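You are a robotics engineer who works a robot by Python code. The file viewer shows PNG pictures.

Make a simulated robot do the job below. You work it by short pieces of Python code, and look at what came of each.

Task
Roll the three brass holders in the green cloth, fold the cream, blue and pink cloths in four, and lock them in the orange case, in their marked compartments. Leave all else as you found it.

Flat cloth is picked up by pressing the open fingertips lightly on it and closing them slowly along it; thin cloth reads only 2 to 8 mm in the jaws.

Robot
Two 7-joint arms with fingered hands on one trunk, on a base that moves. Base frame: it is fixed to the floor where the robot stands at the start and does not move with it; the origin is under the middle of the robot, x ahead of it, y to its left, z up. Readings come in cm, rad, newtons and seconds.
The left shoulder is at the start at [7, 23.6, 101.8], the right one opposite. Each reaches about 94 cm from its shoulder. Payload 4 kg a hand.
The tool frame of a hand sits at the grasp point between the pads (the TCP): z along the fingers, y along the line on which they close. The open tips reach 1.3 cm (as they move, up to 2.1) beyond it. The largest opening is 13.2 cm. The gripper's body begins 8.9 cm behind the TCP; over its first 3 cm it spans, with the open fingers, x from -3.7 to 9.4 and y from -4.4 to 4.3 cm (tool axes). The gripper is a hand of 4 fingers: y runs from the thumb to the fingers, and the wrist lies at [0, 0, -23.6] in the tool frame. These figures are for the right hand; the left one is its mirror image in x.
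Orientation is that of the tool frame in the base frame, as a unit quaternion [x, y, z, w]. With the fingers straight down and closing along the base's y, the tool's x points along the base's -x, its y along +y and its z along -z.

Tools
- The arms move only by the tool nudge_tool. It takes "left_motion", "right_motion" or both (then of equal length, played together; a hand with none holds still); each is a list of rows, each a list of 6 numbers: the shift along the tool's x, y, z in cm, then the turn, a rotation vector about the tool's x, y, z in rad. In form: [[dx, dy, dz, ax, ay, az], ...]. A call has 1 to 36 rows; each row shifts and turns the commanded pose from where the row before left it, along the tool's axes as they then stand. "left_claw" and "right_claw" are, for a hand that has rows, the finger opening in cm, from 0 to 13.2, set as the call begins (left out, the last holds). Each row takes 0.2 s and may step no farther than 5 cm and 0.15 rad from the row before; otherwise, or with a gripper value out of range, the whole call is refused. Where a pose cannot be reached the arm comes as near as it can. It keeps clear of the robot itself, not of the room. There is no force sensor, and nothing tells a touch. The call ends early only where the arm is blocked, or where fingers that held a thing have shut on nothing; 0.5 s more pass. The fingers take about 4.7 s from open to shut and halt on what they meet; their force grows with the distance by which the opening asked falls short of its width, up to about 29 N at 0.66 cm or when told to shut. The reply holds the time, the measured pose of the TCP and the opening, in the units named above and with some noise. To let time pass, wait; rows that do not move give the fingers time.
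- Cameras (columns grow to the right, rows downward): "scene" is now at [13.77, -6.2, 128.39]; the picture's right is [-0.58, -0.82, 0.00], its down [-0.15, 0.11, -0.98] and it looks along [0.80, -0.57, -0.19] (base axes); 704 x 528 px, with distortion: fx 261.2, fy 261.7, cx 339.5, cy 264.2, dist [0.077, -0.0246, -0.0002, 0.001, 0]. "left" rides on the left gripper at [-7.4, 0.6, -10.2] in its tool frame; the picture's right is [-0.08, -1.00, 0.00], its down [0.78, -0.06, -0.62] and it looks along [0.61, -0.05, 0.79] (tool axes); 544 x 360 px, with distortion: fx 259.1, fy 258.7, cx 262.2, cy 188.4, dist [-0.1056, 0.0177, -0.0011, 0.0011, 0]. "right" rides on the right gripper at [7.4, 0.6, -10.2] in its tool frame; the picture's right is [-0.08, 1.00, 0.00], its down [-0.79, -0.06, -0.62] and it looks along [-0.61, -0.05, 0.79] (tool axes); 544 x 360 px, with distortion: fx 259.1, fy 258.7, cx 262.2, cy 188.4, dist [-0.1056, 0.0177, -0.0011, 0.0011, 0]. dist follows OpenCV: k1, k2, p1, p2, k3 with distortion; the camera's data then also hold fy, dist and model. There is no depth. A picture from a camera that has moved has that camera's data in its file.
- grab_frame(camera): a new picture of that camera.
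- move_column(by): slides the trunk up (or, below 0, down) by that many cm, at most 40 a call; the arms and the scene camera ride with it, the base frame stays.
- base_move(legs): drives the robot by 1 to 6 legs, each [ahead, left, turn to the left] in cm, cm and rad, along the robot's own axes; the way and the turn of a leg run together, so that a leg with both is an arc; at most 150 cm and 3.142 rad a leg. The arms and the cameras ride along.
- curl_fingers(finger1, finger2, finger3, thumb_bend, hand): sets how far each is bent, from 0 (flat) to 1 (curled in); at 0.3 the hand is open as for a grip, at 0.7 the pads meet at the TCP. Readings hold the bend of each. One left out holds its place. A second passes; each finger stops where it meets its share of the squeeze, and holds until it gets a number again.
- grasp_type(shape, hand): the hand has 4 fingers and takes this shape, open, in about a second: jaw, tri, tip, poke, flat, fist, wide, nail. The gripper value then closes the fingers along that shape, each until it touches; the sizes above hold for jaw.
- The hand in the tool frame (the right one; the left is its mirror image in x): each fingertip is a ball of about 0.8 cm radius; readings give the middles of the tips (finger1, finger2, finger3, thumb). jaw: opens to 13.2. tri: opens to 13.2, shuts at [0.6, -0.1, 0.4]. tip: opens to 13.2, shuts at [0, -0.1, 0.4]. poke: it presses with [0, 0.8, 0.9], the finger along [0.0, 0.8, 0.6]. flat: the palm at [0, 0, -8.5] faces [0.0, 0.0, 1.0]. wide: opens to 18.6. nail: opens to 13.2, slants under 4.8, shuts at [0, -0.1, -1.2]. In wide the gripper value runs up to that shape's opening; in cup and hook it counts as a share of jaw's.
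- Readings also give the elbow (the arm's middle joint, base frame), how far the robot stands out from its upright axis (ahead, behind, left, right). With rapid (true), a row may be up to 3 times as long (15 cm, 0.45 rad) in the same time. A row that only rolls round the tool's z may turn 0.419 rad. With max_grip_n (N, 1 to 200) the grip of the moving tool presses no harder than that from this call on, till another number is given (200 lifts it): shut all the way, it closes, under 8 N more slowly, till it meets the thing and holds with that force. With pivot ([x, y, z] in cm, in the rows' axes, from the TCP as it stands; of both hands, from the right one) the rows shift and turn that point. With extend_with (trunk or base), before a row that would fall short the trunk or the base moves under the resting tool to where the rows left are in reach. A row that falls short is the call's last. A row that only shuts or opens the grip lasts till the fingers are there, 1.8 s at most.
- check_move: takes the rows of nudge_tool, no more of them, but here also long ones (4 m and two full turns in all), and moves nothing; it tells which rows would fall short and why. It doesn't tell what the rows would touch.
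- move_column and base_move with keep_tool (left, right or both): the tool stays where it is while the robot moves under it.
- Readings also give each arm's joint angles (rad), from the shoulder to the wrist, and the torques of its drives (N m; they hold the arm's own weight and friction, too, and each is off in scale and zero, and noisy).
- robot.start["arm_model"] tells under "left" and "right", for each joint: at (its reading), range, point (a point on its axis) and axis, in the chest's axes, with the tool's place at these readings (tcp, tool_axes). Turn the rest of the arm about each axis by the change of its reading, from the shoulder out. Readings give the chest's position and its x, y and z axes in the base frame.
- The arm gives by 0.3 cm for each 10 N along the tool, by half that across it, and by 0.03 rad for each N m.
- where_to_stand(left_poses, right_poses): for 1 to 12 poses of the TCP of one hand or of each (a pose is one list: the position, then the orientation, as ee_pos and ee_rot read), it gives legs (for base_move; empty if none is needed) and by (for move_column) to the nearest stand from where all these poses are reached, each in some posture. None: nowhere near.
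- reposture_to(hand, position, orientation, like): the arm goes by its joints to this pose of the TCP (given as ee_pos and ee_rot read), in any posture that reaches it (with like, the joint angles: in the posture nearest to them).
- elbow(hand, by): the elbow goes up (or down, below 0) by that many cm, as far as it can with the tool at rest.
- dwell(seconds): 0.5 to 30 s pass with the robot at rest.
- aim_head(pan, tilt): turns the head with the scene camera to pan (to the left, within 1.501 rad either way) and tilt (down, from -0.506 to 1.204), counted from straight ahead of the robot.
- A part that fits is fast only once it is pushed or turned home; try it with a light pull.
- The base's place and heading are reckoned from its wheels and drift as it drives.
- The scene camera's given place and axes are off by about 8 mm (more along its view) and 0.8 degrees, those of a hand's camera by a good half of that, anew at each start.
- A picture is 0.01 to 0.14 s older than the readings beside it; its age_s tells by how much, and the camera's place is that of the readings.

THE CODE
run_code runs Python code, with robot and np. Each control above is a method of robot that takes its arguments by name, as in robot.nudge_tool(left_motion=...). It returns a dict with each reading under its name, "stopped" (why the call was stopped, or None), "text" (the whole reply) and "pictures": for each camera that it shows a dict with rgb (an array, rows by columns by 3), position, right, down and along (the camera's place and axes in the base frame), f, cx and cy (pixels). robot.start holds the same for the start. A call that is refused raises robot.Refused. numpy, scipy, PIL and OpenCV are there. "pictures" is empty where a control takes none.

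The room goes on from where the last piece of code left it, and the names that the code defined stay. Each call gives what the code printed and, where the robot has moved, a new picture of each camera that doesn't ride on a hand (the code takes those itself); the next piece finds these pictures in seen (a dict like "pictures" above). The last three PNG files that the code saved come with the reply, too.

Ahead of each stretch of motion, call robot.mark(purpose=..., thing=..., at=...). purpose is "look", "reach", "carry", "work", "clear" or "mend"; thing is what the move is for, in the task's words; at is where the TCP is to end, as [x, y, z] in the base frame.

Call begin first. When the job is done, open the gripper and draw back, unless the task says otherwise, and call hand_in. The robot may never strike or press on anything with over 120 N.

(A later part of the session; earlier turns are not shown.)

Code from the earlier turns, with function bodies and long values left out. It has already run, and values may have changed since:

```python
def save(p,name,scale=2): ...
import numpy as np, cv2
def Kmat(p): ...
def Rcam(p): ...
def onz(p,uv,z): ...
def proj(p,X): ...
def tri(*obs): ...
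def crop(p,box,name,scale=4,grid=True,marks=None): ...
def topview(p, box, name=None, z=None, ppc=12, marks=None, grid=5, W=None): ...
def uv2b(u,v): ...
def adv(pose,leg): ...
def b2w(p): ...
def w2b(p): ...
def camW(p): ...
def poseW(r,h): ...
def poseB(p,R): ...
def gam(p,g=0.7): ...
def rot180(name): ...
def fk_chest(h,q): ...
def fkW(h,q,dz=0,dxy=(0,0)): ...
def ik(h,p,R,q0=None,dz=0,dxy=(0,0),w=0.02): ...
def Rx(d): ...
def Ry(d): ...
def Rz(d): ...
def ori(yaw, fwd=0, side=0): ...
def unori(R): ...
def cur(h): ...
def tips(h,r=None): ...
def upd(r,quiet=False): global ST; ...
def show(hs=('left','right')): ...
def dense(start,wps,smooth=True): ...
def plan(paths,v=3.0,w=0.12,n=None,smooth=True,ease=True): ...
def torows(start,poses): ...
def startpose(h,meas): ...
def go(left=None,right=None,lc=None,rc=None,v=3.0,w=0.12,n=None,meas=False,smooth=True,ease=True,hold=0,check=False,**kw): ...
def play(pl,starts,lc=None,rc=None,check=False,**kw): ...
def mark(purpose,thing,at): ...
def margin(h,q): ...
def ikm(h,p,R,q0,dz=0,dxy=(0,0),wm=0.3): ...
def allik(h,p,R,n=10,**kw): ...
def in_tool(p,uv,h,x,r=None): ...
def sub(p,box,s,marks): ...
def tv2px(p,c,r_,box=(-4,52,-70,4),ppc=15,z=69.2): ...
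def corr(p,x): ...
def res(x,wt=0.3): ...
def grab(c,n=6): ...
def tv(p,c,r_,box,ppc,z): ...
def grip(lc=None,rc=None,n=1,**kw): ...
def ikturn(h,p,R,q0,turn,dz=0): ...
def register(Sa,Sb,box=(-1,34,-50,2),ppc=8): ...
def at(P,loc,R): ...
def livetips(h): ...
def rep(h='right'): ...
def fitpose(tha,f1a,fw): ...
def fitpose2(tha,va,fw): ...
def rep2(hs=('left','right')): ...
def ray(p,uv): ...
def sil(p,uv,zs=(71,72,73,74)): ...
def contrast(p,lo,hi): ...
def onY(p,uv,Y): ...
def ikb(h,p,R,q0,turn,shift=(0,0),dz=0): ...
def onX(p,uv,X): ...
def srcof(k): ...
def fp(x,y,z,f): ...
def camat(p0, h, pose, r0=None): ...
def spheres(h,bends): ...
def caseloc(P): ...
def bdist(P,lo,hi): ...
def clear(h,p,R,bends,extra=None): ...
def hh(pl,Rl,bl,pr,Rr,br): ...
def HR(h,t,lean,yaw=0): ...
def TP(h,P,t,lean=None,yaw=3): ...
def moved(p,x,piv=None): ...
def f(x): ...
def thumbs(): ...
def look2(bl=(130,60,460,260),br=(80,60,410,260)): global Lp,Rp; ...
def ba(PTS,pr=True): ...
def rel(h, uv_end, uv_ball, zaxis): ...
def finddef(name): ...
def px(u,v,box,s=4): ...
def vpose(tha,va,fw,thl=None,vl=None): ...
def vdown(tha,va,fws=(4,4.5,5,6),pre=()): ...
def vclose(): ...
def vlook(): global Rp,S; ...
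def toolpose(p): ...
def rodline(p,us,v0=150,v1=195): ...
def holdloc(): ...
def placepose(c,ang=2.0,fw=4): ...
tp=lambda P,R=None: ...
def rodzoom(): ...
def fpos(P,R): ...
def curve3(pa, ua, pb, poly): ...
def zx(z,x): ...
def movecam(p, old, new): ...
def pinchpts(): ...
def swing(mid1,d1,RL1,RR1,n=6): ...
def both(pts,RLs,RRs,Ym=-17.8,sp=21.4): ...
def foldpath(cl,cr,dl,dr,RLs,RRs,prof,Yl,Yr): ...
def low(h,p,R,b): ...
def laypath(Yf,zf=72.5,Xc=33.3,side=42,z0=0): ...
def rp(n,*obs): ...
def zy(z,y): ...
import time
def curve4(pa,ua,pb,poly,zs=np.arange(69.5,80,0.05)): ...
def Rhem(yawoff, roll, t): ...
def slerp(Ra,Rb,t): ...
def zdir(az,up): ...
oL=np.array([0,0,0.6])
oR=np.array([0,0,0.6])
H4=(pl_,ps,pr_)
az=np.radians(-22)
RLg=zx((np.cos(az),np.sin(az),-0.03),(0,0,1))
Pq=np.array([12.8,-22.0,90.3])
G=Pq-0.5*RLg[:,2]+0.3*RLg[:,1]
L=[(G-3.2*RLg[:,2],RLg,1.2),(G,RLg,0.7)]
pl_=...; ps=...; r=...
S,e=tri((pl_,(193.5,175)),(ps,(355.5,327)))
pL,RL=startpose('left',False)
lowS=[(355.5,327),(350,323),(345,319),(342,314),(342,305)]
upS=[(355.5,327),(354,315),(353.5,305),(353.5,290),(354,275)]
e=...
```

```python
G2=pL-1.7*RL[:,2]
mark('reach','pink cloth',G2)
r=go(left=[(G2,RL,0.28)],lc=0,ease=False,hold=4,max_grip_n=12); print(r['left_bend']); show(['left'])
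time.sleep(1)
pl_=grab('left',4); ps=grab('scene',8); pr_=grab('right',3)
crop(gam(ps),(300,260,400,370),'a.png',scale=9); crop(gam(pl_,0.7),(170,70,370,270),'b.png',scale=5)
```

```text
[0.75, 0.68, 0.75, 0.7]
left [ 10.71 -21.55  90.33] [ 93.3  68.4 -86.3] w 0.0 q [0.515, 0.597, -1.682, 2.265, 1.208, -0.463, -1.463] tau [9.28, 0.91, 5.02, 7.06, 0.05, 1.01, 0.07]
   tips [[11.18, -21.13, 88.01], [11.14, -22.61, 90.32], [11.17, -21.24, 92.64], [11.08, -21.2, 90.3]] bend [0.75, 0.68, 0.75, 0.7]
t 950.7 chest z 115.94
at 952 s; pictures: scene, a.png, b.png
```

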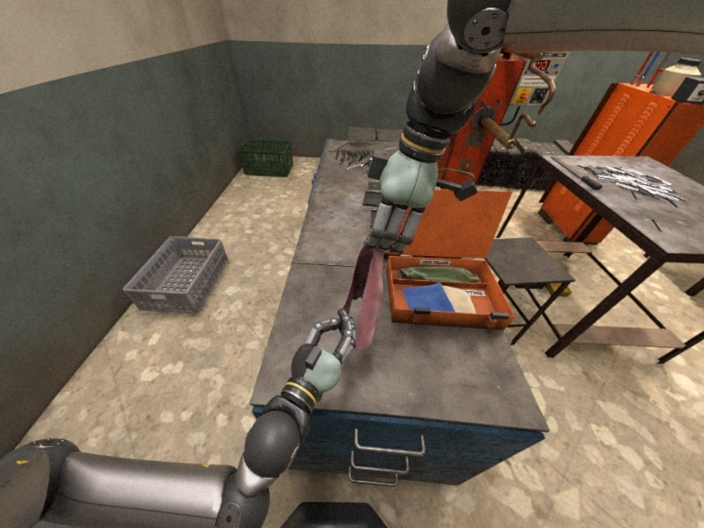

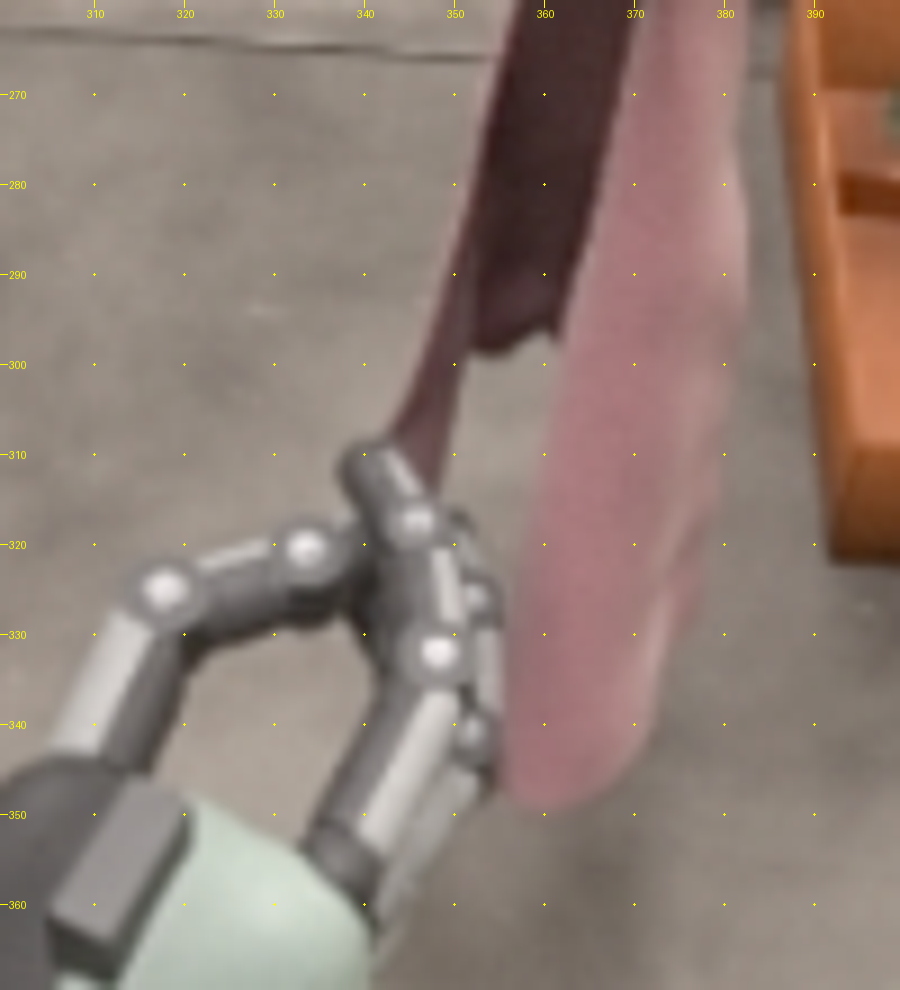

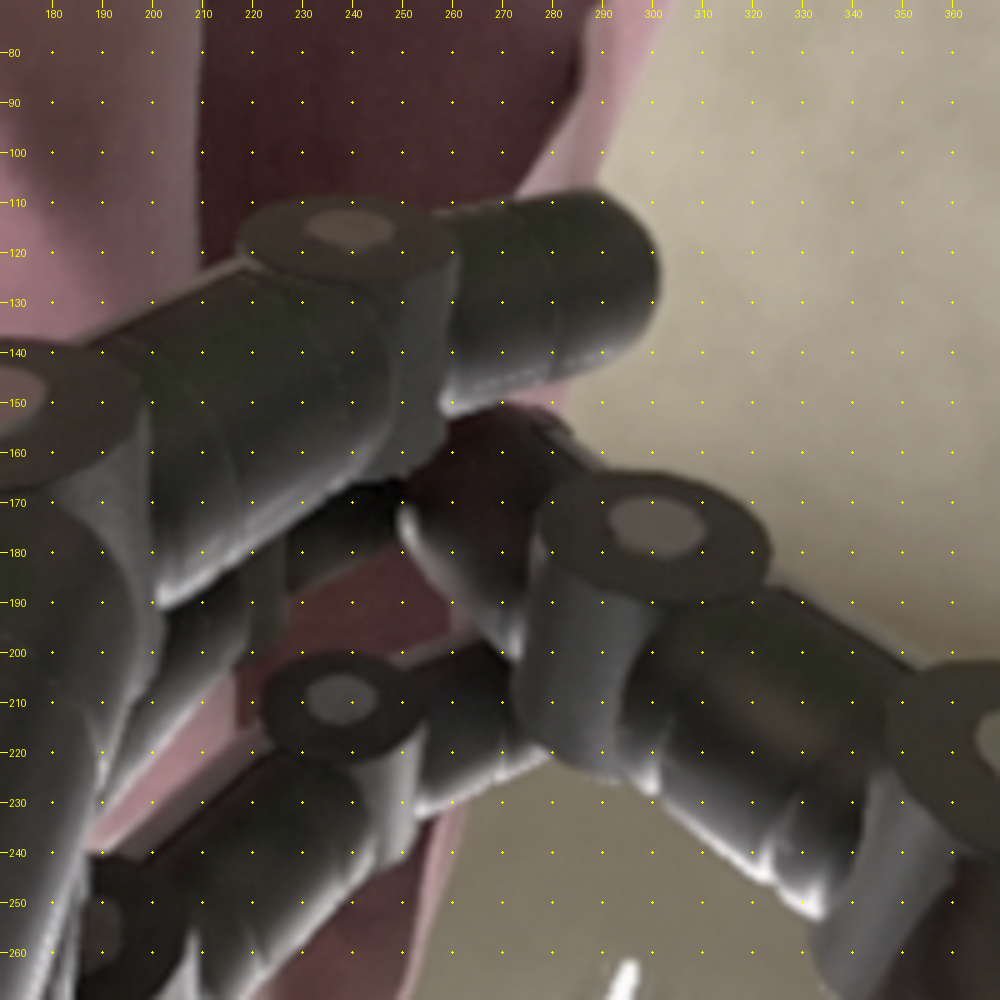

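```python
pL,RL=startpose('left',False)
G3=pL-1.0*RL[:,2]
mark('mend','pink cloth',G3)
r=go(left=[(G3,RL,0.5)],lc=3.2,hold=5); show(['left'])
time.sleep(2.5)
pl_=grab('left',4); ps=grab('scene',8); pr_=grab('right',3)
crop(gam(ps),(300,260,400,370),'a.png',scale=9); crop(gam(pl_,0.7),(170,70,370,270),'b.png',scale=5)
```

```text
left [  9.83 -21.1   90.39] [ 93.9  68.3 -85.6] w 3.14 q [0.497, 0.613, -1.691, 2.293, 1.218, -0.449, -1.484] tau [9.94, 0.46, 5.05, 5.63, 0.31, 1.07, 0.01]
   tips [[9.4, -23.42, 88.07], [9.49, -23.52, 90.36], [9.56, -23.59, 92.67], [11.2, -18.84, 90.4]] bend [0.61, 0.6, 0.6, 0.6]
t 953.6 chest z 115.95
at 956 s; pictures: scene, a.png, b.png
```

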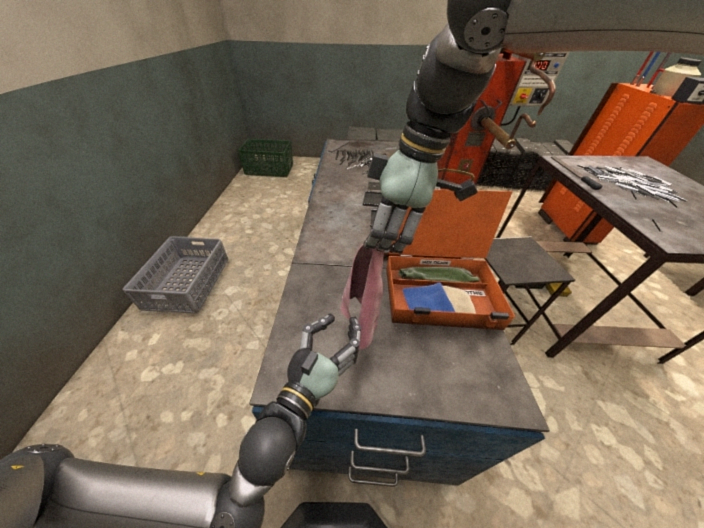

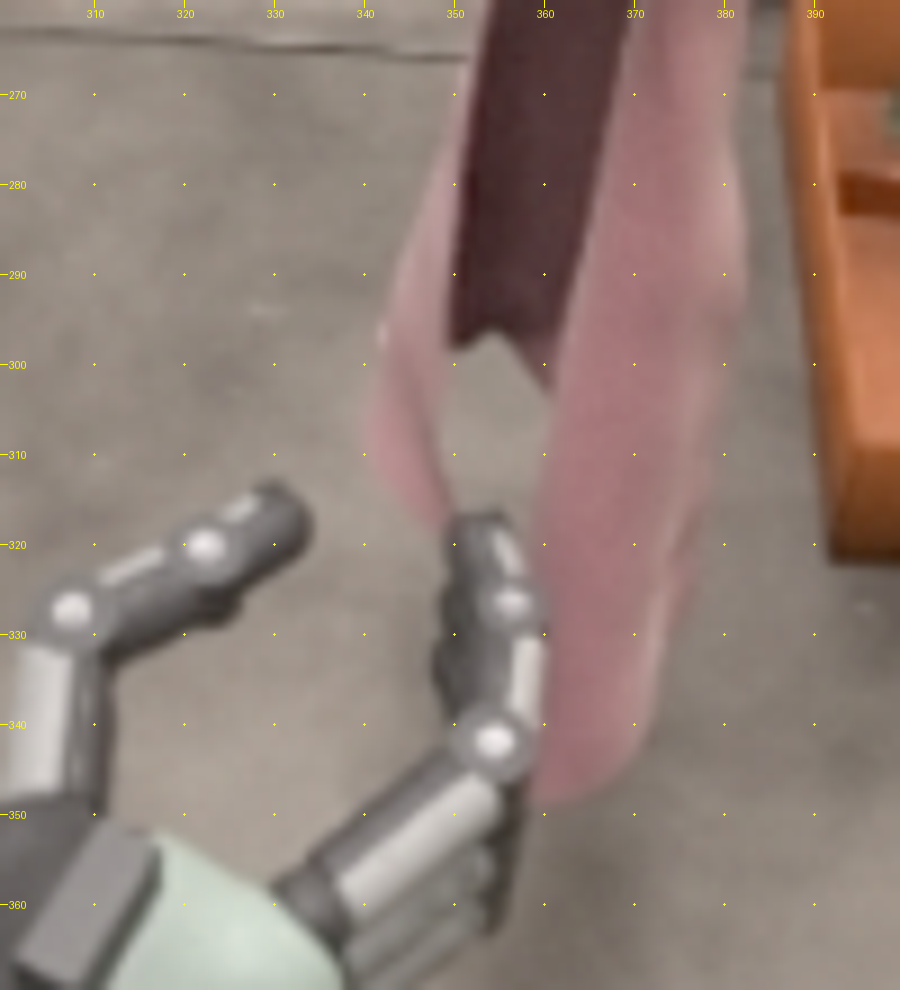

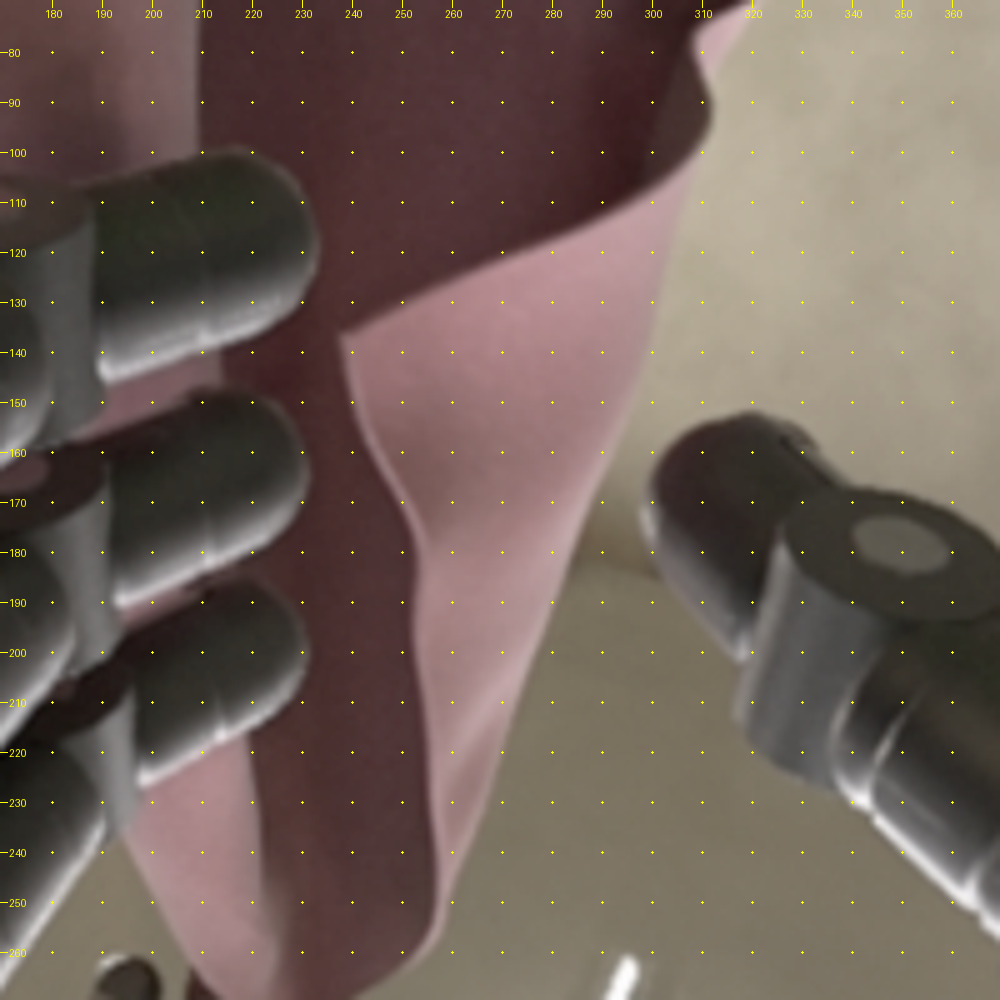

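```python
G=np.array([12.9,-22.0,90.4])-0.5*RLg[:,2]+0.15*RLg[:,1]
mark('mend','pink cloth',G)
r=go(left=[(G,RLg,0.7)],w=0.1)
r=grip(lc=0,n=8,max_grip_n=12); print(r['left_bend']); show(['left'])
time.sleep(1)
pl_=grab('left',4); ps=grab('scene',8); pr_=grab('right',3)
crop(gam(ps),(300,260,400,370),'a.png',scale=9); crop(gam(pl_,0.7),(170,70,370,270),'b.png',scale=5)
```

```text
[0.76, 0.7, 0.73, 0.7]
left [ 12.43 -22.01  90.42] [ 93.9  68.1 -85.7] w 0.0 q [0.543, 0.585, -1.653, 2.231, 1.162, -0.497, -1.415] tau [10.42, 0.33, 5.29, 5.81, 0.44, 1.03, 0.02]
   tips [[12.85, -21.43, 88.12], [12.8, -23.02, 90.4], [12.95, -22.23, 92.67], [13.12, -21.34, 90.47]] bend [0.76, 0.7, 0.73, 0.7]
t 961.0 chest z 115.95
at 962 s; pictures: scene, a.png, b.png
```

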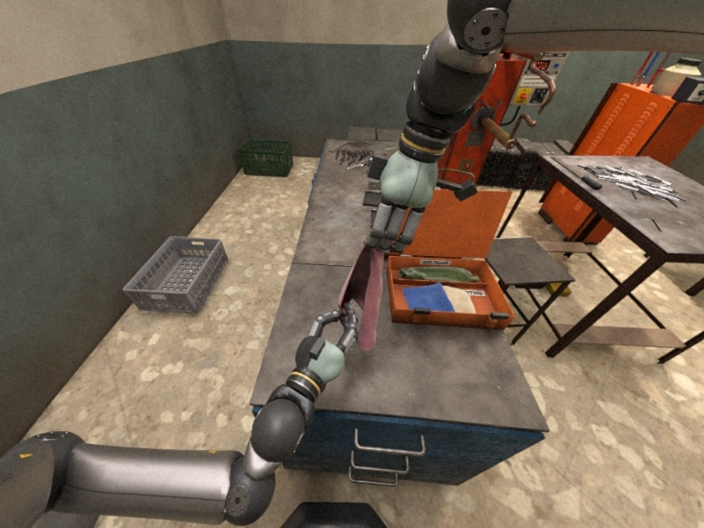

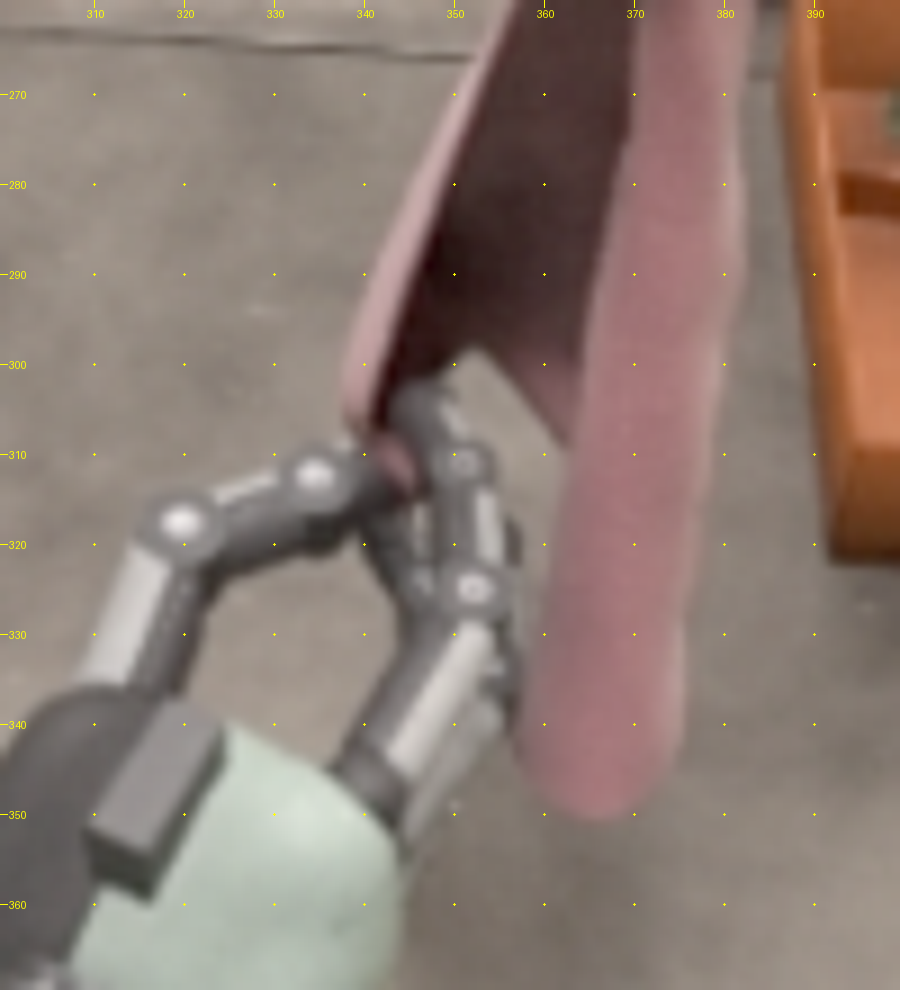

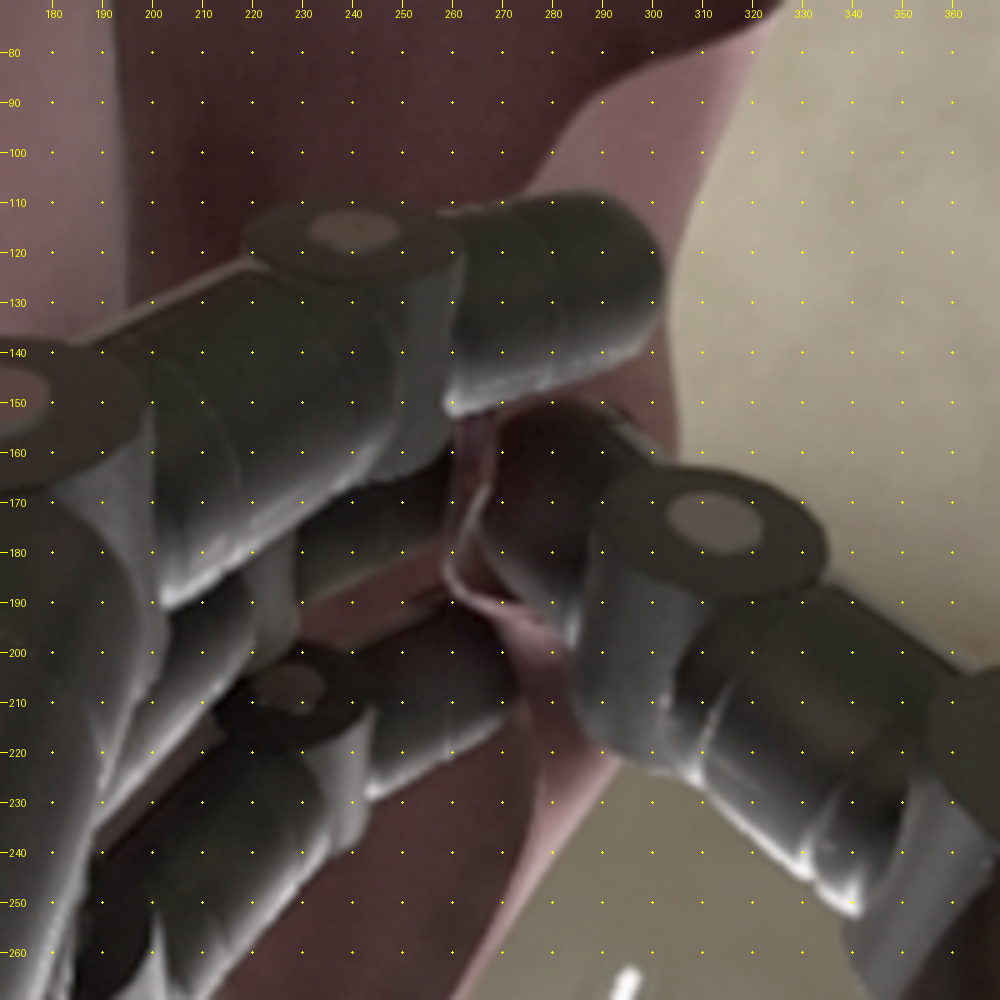

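```python
L,R_=swing((13,-17.8,98),(0,20.8,0),ori(90,0,-15),ori(90,0,15))
print([hh(l[0],l[1],[.75,.7,.75,.7],r[0],r[1],[.75,.7,.75,.7]) for l,r in zip(L,R_)])
r=go(left=L,right=R_,v=2,w=0.09,check=True)
if 'every row' in r['text']:
    mark('work','pink cloth',L[-1][0])
    r=go(left=L,right=R_,v=2,w=0.09,hold=3); show()
    time.sleep(3)
    pl_=grab('left',3); ps=grab('scene',6); pr_=grab('right',3)
    crop(gam(ps,0.6),(240,230,420,370),'a.png',scale=6); save(gam(pl_,0.6),'b.png'); save(gam(pr_,0.6),'c.png')
```

```text
[14.6, 14.5, 14.5, 14.6, 14.8, 14.9]
20 rows: every row is in reach
left fingertips at the last pose, as now bent (base frame): [[50.7, -26.4, 97.7], [52.2, -28.7, 97.9], [54.5, -28.8, 98.6], [52.8, -27.1, 98.1]]
right fingertips at the last pose, as now bent (base frame): [[73.1, -38.2, 97.5], [71.0, -37.2, 97.8], [68.9, -36.6, 98.7], [71.7, -36.0, 98.4]]
left [13.   -7.26 98.59] [ 90.    0.3 -15.2] w 0.0 q [2.039, 0.705, -1.794, 1.88, -1.285, 0.471, -0.398] tau [18.07, -1.86, 9.67, -2.42, 0.63, 0.14, 0.07]
   tips [[13.69, -5.11, 97.76], [12.2, -7.45, 97.89], [13.04, -9.61, 98.66], [13.81, -7.38, 98.22]] bend [0.76, 0.69, 0.73, 0.7]
right [ 13.05 -28.31  98.53] [90.   0.2 14.8] w 1.22 q [2.231, 0.586, -2.025, 1.979, -1.007, 0.489, -0.031] tau [17.11, -1.07, 7.75, -3.42, 0.48, 0.03, -0.08]
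   tips [[11.93, -30.47, 97.44], [11.94, -28.1, 97.78], [11.63, -25.95, 98.66], [13.33, -28.25, 98.35]] bend [0.68, 0.67, 0.66, 0.7]
t 966.8 chest z 115.96
at 967 s; pictures: scene, a.png, b.png, c.png
```

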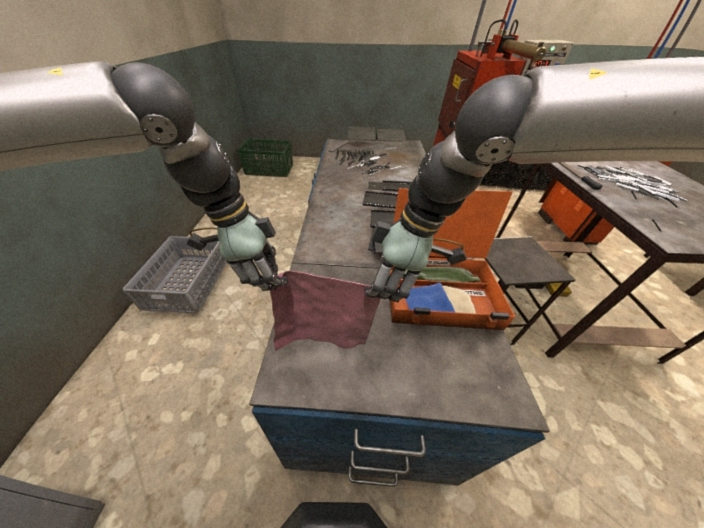

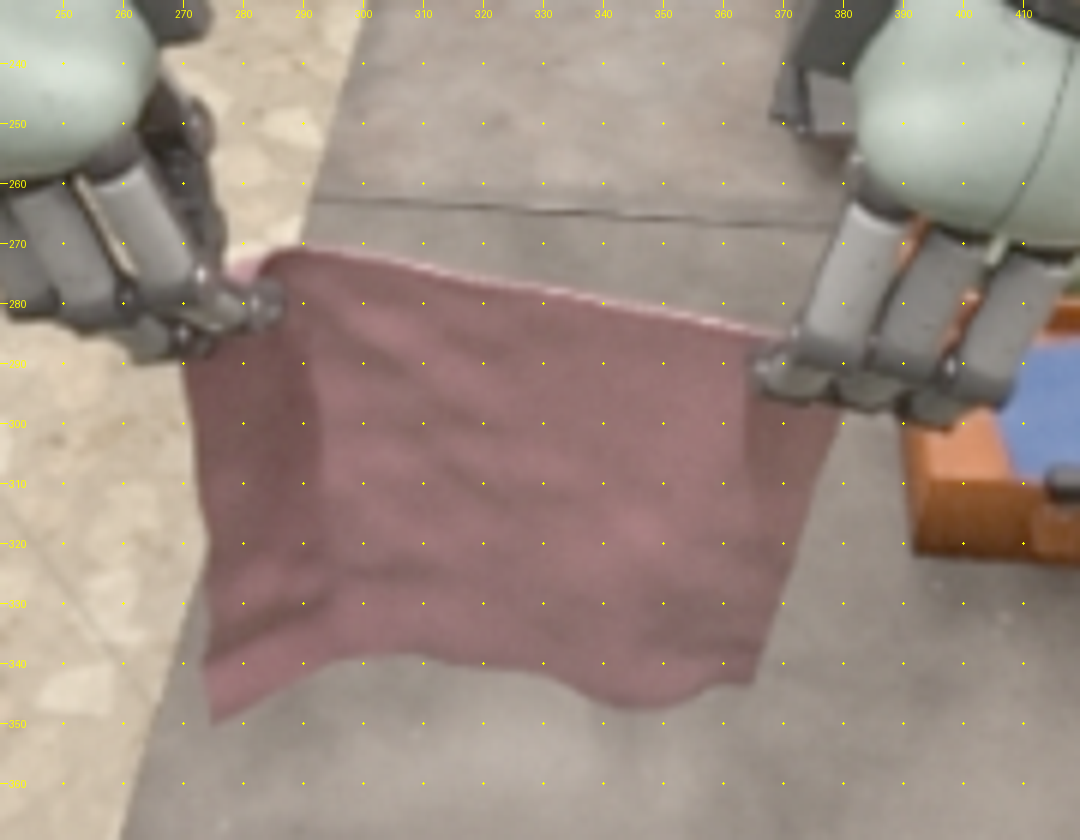

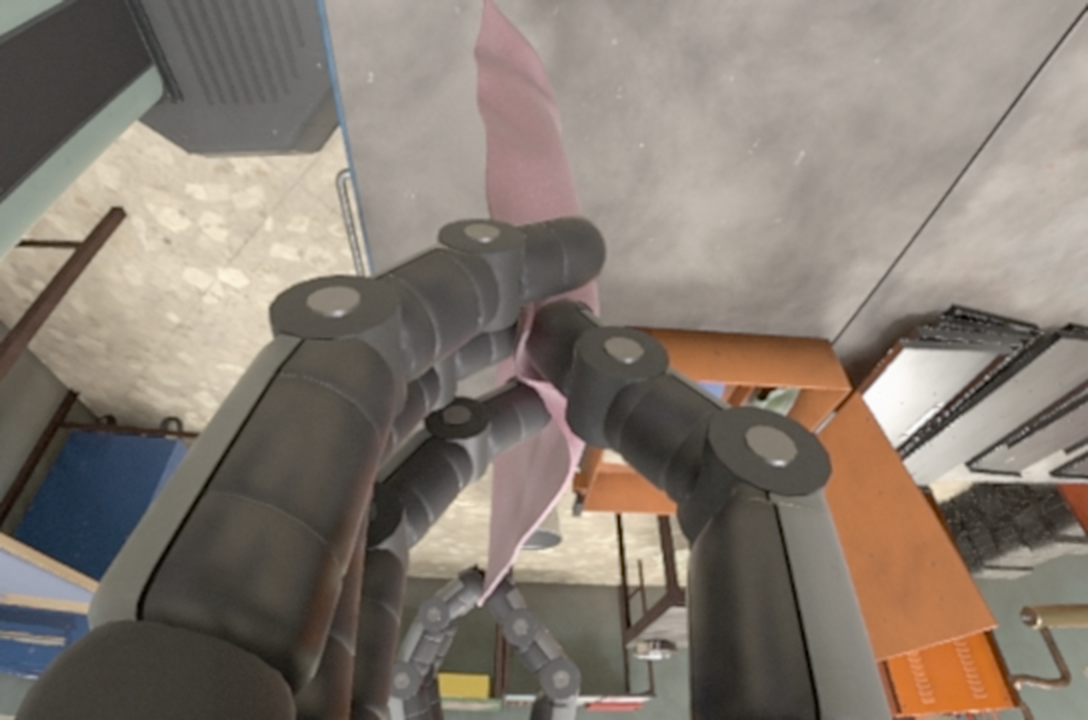

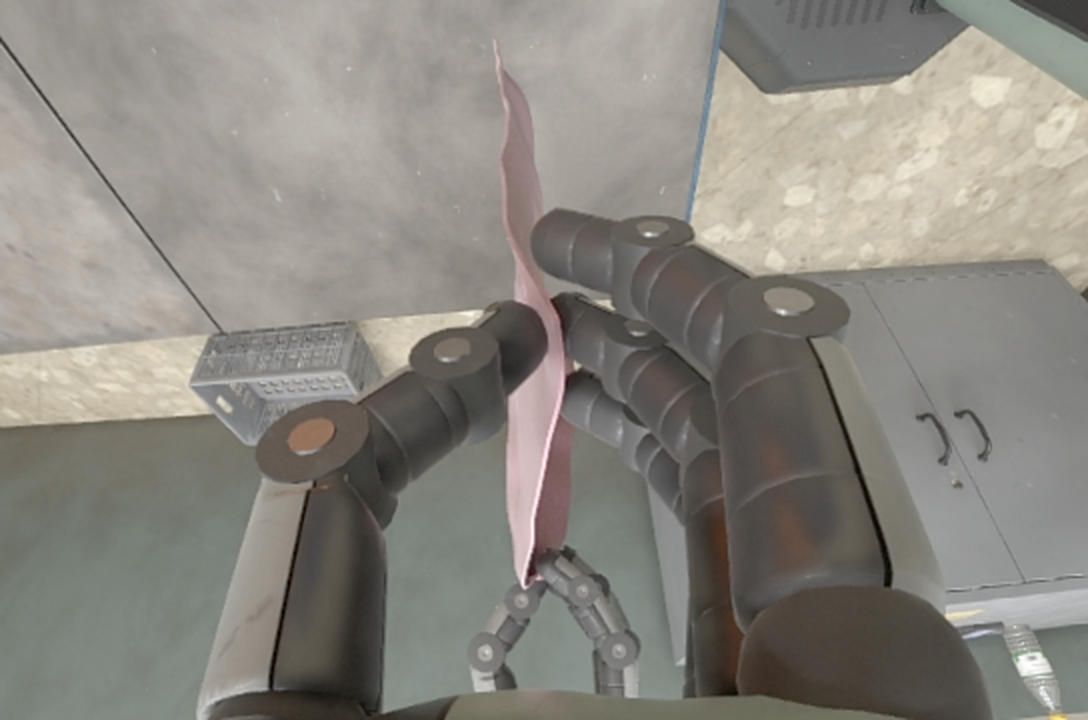

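```python
print('BR',tri((pr_,(247.5,19)),(ps,(365,344))))
print('BL',tri((pl_,(243,-1)),(ps,(275,350))))
print(np.round(pinchpts(),2))
crop(gam(pr_,0.7),(230,130,310,230),'c.png',scale=9); crop(gam(pl_,0.7),(230,130,310,230),'b.png',scale=9)
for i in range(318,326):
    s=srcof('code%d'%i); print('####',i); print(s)
```

```text
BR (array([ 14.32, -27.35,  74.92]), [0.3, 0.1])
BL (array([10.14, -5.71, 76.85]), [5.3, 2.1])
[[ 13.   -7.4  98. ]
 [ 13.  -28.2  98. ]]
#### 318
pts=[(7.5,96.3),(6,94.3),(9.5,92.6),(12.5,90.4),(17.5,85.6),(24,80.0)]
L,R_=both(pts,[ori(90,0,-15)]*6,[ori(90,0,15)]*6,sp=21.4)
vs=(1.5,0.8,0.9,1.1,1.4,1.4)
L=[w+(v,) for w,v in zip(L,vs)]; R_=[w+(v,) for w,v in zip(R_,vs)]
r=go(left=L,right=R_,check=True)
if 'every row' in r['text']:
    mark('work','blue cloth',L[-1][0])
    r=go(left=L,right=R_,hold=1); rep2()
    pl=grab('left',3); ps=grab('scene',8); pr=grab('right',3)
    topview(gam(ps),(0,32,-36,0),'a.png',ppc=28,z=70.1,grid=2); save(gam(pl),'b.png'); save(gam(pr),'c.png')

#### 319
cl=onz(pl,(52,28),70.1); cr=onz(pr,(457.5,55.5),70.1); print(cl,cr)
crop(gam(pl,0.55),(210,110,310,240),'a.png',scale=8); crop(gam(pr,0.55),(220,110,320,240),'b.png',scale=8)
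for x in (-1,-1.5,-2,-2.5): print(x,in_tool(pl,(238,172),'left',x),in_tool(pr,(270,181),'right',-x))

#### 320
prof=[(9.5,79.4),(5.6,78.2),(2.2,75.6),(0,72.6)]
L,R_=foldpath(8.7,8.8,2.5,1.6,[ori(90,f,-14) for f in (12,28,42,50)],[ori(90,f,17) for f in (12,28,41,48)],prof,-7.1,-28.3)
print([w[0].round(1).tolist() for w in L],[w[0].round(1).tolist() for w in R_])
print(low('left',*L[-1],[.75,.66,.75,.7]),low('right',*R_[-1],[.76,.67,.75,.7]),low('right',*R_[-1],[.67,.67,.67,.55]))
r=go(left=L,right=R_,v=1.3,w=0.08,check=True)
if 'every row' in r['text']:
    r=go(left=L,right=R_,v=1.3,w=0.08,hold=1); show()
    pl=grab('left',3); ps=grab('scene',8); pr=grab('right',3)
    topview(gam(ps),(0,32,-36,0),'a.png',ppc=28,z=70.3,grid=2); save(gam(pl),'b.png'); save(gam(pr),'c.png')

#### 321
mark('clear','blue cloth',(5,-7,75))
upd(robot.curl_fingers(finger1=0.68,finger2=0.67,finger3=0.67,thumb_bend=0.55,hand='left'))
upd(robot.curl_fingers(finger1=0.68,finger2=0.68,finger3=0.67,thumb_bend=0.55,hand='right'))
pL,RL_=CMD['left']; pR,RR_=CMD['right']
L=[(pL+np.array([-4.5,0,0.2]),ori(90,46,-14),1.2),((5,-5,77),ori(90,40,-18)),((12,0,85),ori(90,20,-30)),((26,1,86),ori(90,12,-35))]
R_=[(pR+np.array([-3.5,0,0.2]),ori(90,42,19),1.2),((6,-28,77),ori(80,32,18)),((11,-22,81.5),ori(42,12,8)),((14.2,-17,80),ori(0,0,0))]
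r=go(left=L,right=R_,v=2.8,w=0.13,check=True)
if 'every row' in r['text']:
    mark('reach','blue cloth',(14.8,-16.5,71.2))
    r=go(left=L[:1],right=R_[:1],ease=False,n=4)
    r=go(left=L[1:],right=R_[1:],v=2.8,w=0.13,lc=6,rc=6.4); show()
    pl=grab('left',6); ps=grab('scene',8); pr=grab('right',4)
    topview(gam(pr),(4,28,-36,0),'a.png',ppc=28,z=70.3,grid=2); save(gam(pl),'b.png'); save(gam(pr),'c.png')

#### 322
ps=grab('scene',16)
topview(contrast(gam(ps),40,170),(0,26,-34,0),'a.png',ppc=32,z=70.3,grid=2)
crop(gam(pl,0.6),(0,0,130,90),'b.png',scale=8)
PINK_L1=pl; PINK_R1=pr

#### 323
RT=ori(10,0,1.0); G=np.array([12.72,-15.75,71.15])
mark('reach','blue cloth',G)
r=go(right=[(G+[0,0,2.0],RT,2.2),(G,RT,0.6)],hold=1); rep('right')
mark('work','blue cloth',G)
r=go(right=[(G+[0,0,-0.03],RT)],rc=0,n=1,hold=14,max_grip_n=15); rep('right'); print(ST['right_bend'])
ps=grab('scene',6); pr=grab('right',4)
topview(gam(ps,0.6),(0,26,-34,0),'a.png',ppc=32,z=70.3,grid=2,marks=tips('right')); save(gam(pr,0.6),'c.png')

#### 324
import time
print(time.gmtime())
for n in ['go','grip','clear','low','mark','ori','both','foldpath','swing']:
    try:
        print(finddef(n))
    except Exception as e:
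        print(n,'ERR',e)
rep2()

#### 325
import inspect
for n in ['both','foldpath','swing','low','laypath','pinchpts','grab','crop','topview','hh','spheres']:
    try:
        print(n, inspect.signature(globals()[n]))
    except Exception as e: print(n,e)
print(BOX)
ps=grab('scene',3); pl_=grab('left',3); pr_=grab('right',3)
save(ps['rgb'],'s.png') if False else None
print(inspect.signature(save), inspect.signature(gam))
at 967 s; pictures: c.png, b.png
```

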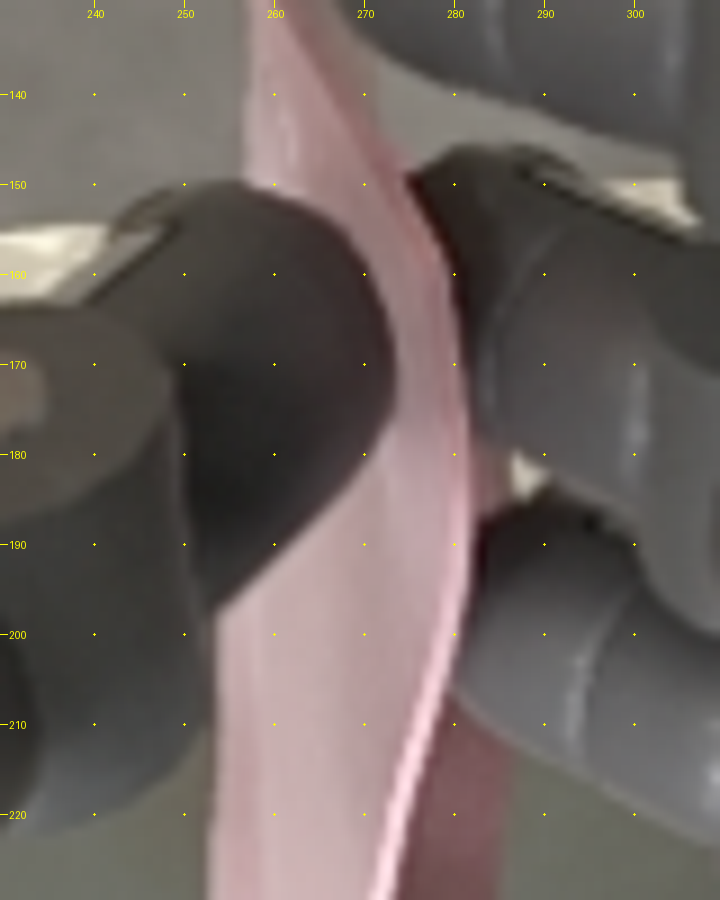

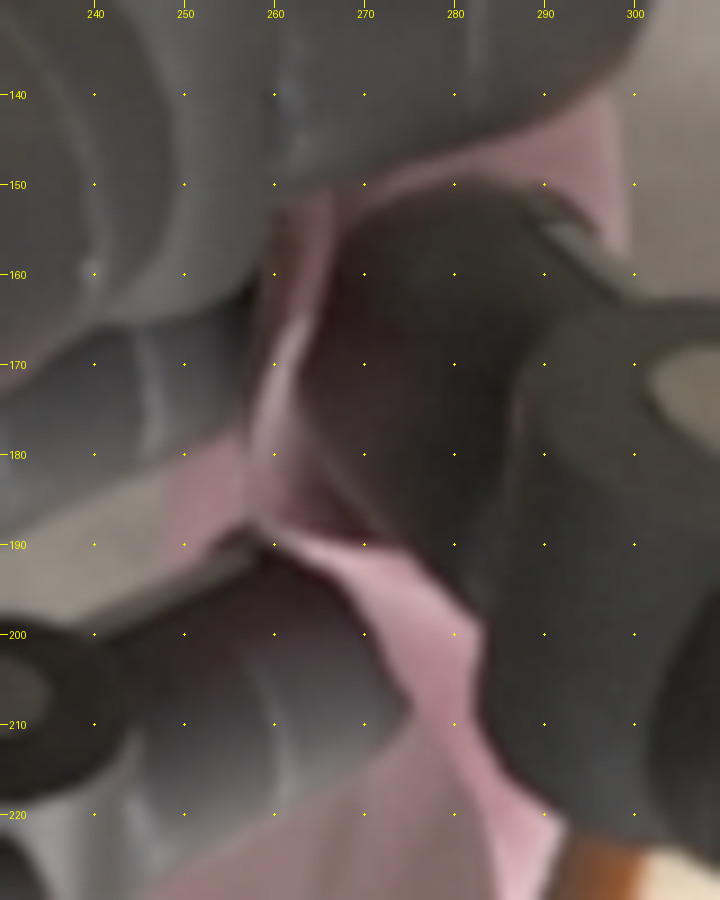

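```python
pts=[(7.5,96.3),(6,94.3),(9.5,92.6),(12.5,90.4),(17.5,85.6),(24,80.0)]
L,R_=both(pts,[ori(90,0,-15)]*6,[ori(90,0,15)]*6,sp=21.0)
vs=(1.5,0.8,0.9,1.1,1.4,1.4)
L=[w+(v,) for w,v in zip(L,vs)]; R_=[w+(v,) for w,v in zip(R_,vs)]
r=go(left=L,right=R_,check=True)
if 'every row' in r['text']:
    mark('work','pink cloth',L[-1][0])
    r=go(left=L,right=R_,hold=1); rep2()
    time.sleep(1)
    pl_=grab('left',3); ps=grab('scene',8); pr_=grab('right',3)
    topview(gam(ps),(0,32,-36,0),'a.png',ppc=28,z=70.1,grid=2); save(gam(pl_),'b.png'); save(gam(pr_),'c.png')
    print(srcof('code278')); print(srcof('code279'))
```

```text
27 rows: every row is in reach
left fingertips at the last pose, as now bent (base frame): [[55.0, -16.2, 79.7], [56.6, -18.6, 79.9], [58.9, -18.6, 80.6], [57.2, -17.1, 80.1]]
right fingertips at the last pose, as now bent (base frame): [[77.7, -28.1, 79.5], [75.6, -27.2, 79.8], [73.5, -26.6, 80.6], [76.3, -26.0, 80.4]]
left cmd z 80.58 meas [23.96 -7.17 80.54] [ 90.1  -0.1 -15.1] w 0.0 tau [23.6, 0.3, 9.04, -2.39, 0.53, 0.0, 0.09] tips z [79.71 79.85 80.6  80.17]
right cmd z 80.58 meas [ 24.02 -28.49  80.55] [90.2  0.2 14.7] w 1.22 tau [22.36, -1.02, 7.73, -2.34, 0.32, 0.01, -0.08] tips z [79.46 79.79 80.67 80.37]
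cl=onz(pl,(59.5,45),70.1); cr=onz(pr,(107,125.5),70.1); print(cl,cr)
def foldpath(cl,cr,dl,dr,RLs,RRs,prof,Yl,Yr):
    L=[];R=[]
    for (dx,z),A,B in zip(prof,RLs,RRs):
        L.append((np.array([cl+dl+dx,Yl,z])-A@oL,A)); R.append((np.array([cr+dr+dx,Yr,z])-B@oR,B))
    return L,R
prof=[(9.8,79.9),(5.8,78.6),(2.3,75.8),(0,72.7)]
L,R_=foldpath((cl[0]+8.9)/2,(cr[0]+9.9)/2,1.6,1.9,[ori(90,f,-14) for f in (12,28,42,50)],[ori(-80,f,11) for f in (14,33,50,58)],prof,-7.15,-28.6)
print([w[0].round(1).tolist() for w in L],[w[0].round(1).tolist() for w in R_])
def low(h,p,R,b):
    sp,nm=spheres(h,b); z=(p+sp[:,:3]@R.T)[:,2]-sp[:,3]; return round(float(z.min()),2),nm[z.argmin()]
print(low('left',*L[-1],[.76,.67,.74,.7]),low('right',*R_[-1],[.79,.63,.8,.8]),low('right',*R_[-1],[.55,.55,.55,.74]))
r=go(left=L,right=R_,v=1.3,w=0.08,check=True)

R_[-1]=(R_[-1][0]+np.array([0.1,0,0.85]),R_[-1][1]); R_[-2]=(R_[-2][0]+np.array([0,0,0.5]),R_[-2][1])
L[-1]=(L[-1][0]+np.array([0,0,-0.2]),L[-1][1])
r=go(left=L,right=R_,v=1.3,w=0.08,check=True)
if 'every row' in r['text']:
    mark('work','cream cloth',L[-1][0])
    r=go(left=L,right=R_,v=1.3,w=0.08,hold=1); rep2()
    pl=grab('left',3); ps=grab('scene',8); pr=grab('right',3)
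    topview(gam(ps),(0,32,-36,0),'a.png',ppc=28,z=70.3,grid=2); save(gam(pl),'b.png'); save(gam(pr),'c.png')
at 973 s; pictures: scene, a.png, b.png, c.png
```

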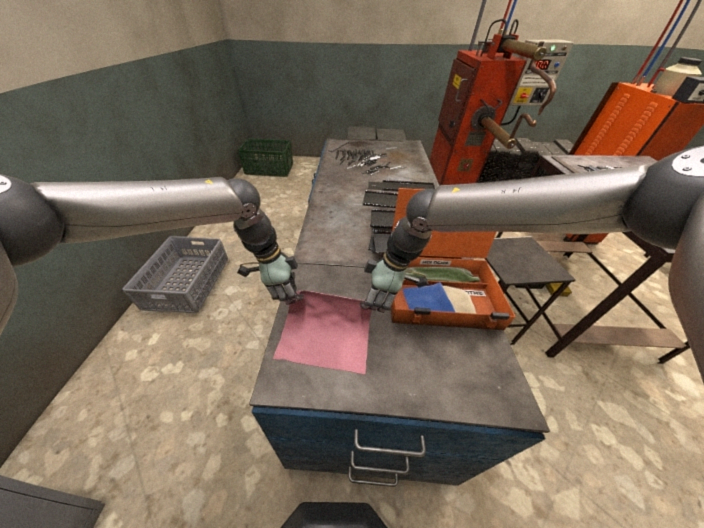

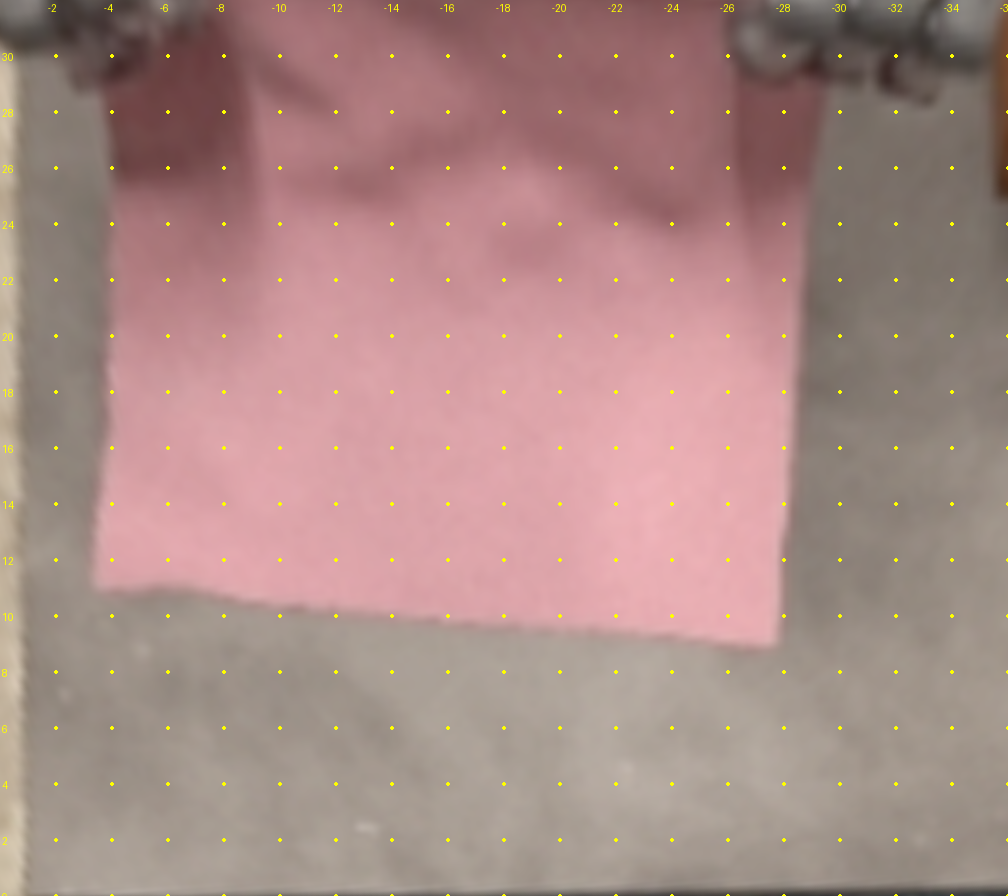

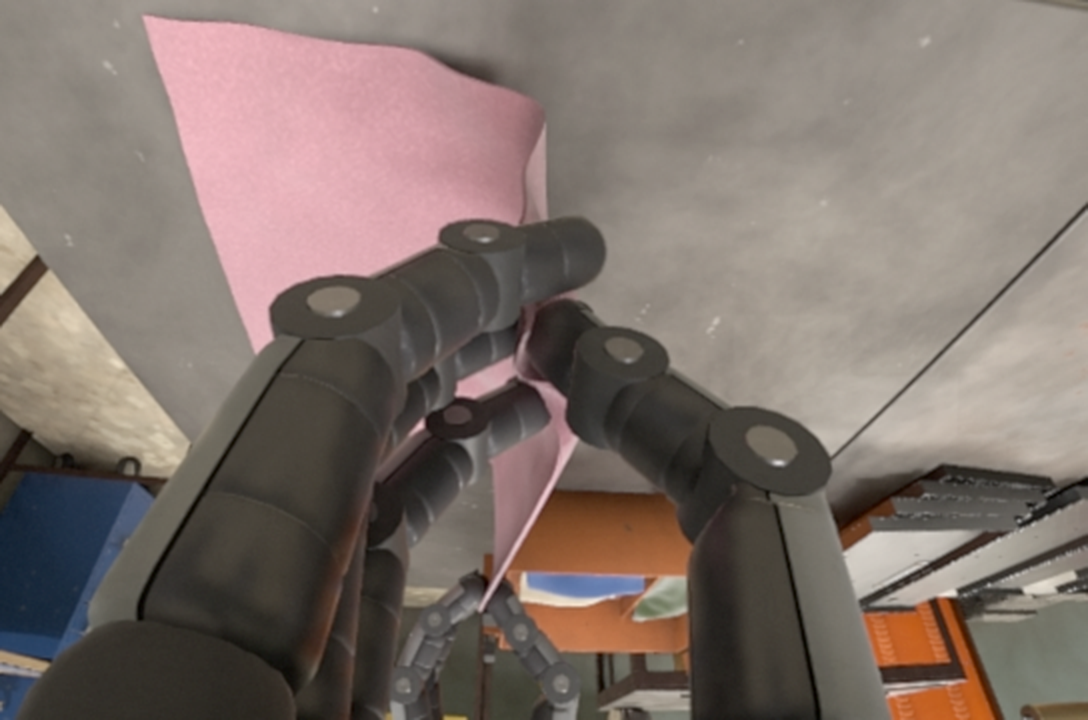

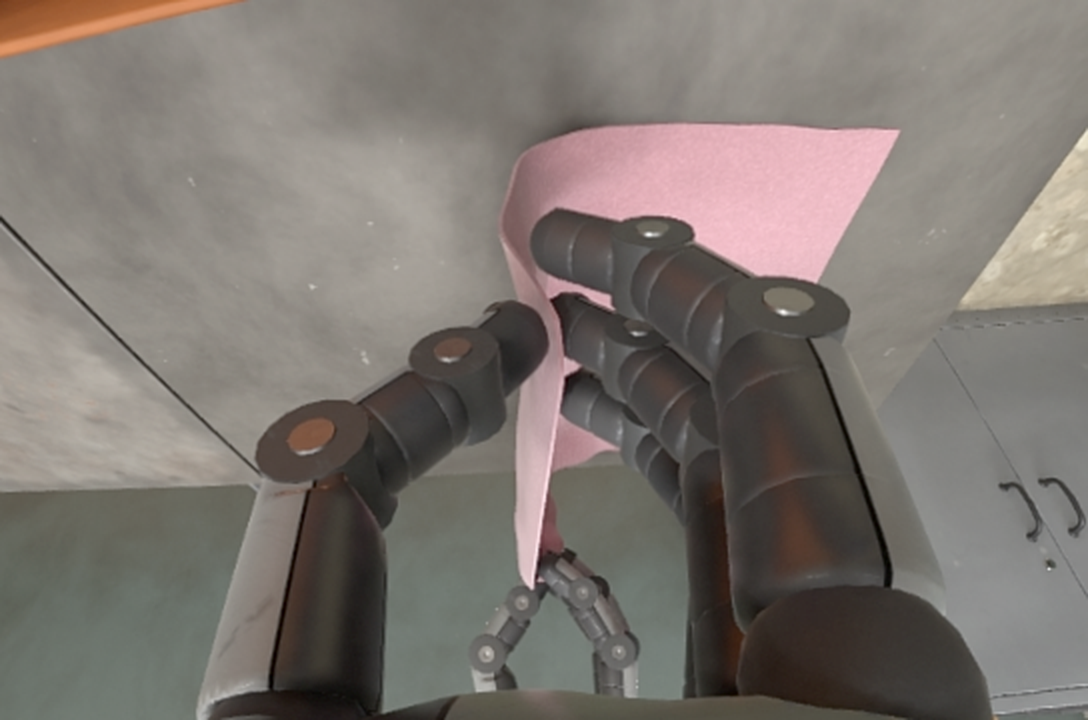

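```python
cl=onz(pl_,(71.5,7.7),70.3); cr=onz(pr_,(449.7,65),70.1); print(cl,cr,onz(ps,(273.5,358),70.1),onz(ps,(365,374),70.1))
cl=(cl+np.array([11,-3.4,70.3]))/2; cr=(cr+np.array([8.9,-27.7,70.1]))/2
v=cl-cr; v[2]=0; Wd=np.linalg.norm(v); v/=Wd; u=np.array([v[1],-v[0],0]); yw=np.degrees(np.arctan2(u[1],u[0])); print(Wd,yw)
mid=(cl+cr)/2; mid[2]=0
prof=[(9.5,79.4),(5.6,78.2),(2.2,75.6),(0,72.6)]
L=[];R_=[]
for (dx,z),fl,fr in zip(prof,(12,28,42,50),(12,28,41,48)):
    A=Rz(yw)@ori(90,fl,-14); B=Rz(yw)@ori(90,fr,17)
    m=mid+u*(1.8+dx)+[0,0,z]-0.1*v
    L.append((m+v*10.55-A@oL,A)); R_.append((m-v*10.55-B@oR,B))
print([w[0].round(1).tolist() for w in L],[w[0].round(1).tolist() for w in R_])
print(low('left',*L[-1],[.76,.69,.73,.7]),low('right',*R_[-1],[.68,.67,.66,.7]),low('right',*R_[-1],[.67,.67,.67,.55]))
r=go(left=L,right=R_,v=1.3,w=0.08,check=True)
```

```text
[10.8  -3.72 70.3 ] [  9.18 -27.88  70.1 ] [11.08 -3.62 70.1 ] [  8.85 -27.76  70.1 ]
24.302151748040284 -4.386887022706799
[[21.9, -6.0, 80.0], [17.9, -5.7, 78.7], [14.4, -5.4, 76.0], [12.1, -5.3, 73.0]] [[20.3, -27.3, 80.0], [16.2, -27.0, 78.7], [12.7, -26.7, 76.0], [10.5, -26.5, 73.0]]
(71.04, 'f2.1') (70.32, 'f1.1') (70.17, 'f1.1')
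14 rows: every row is in reach
left fingertips at the last pose, as now bent (base frame): [[48.5, -26.3, 72.8], [50.5, -28.0, 71.9], [52.5, -28.6, 73.2], [50.6, -27.1, 73.3]]
right fingertips at the last pose, as now bent (base frame): [[70.6, -39.1, 71.2], [68.7, -37.8, 71.6], [66.5, -37.2, 72.3], [69.3, -37.6, 73.0]]
at 973 s; pictures: scene
```

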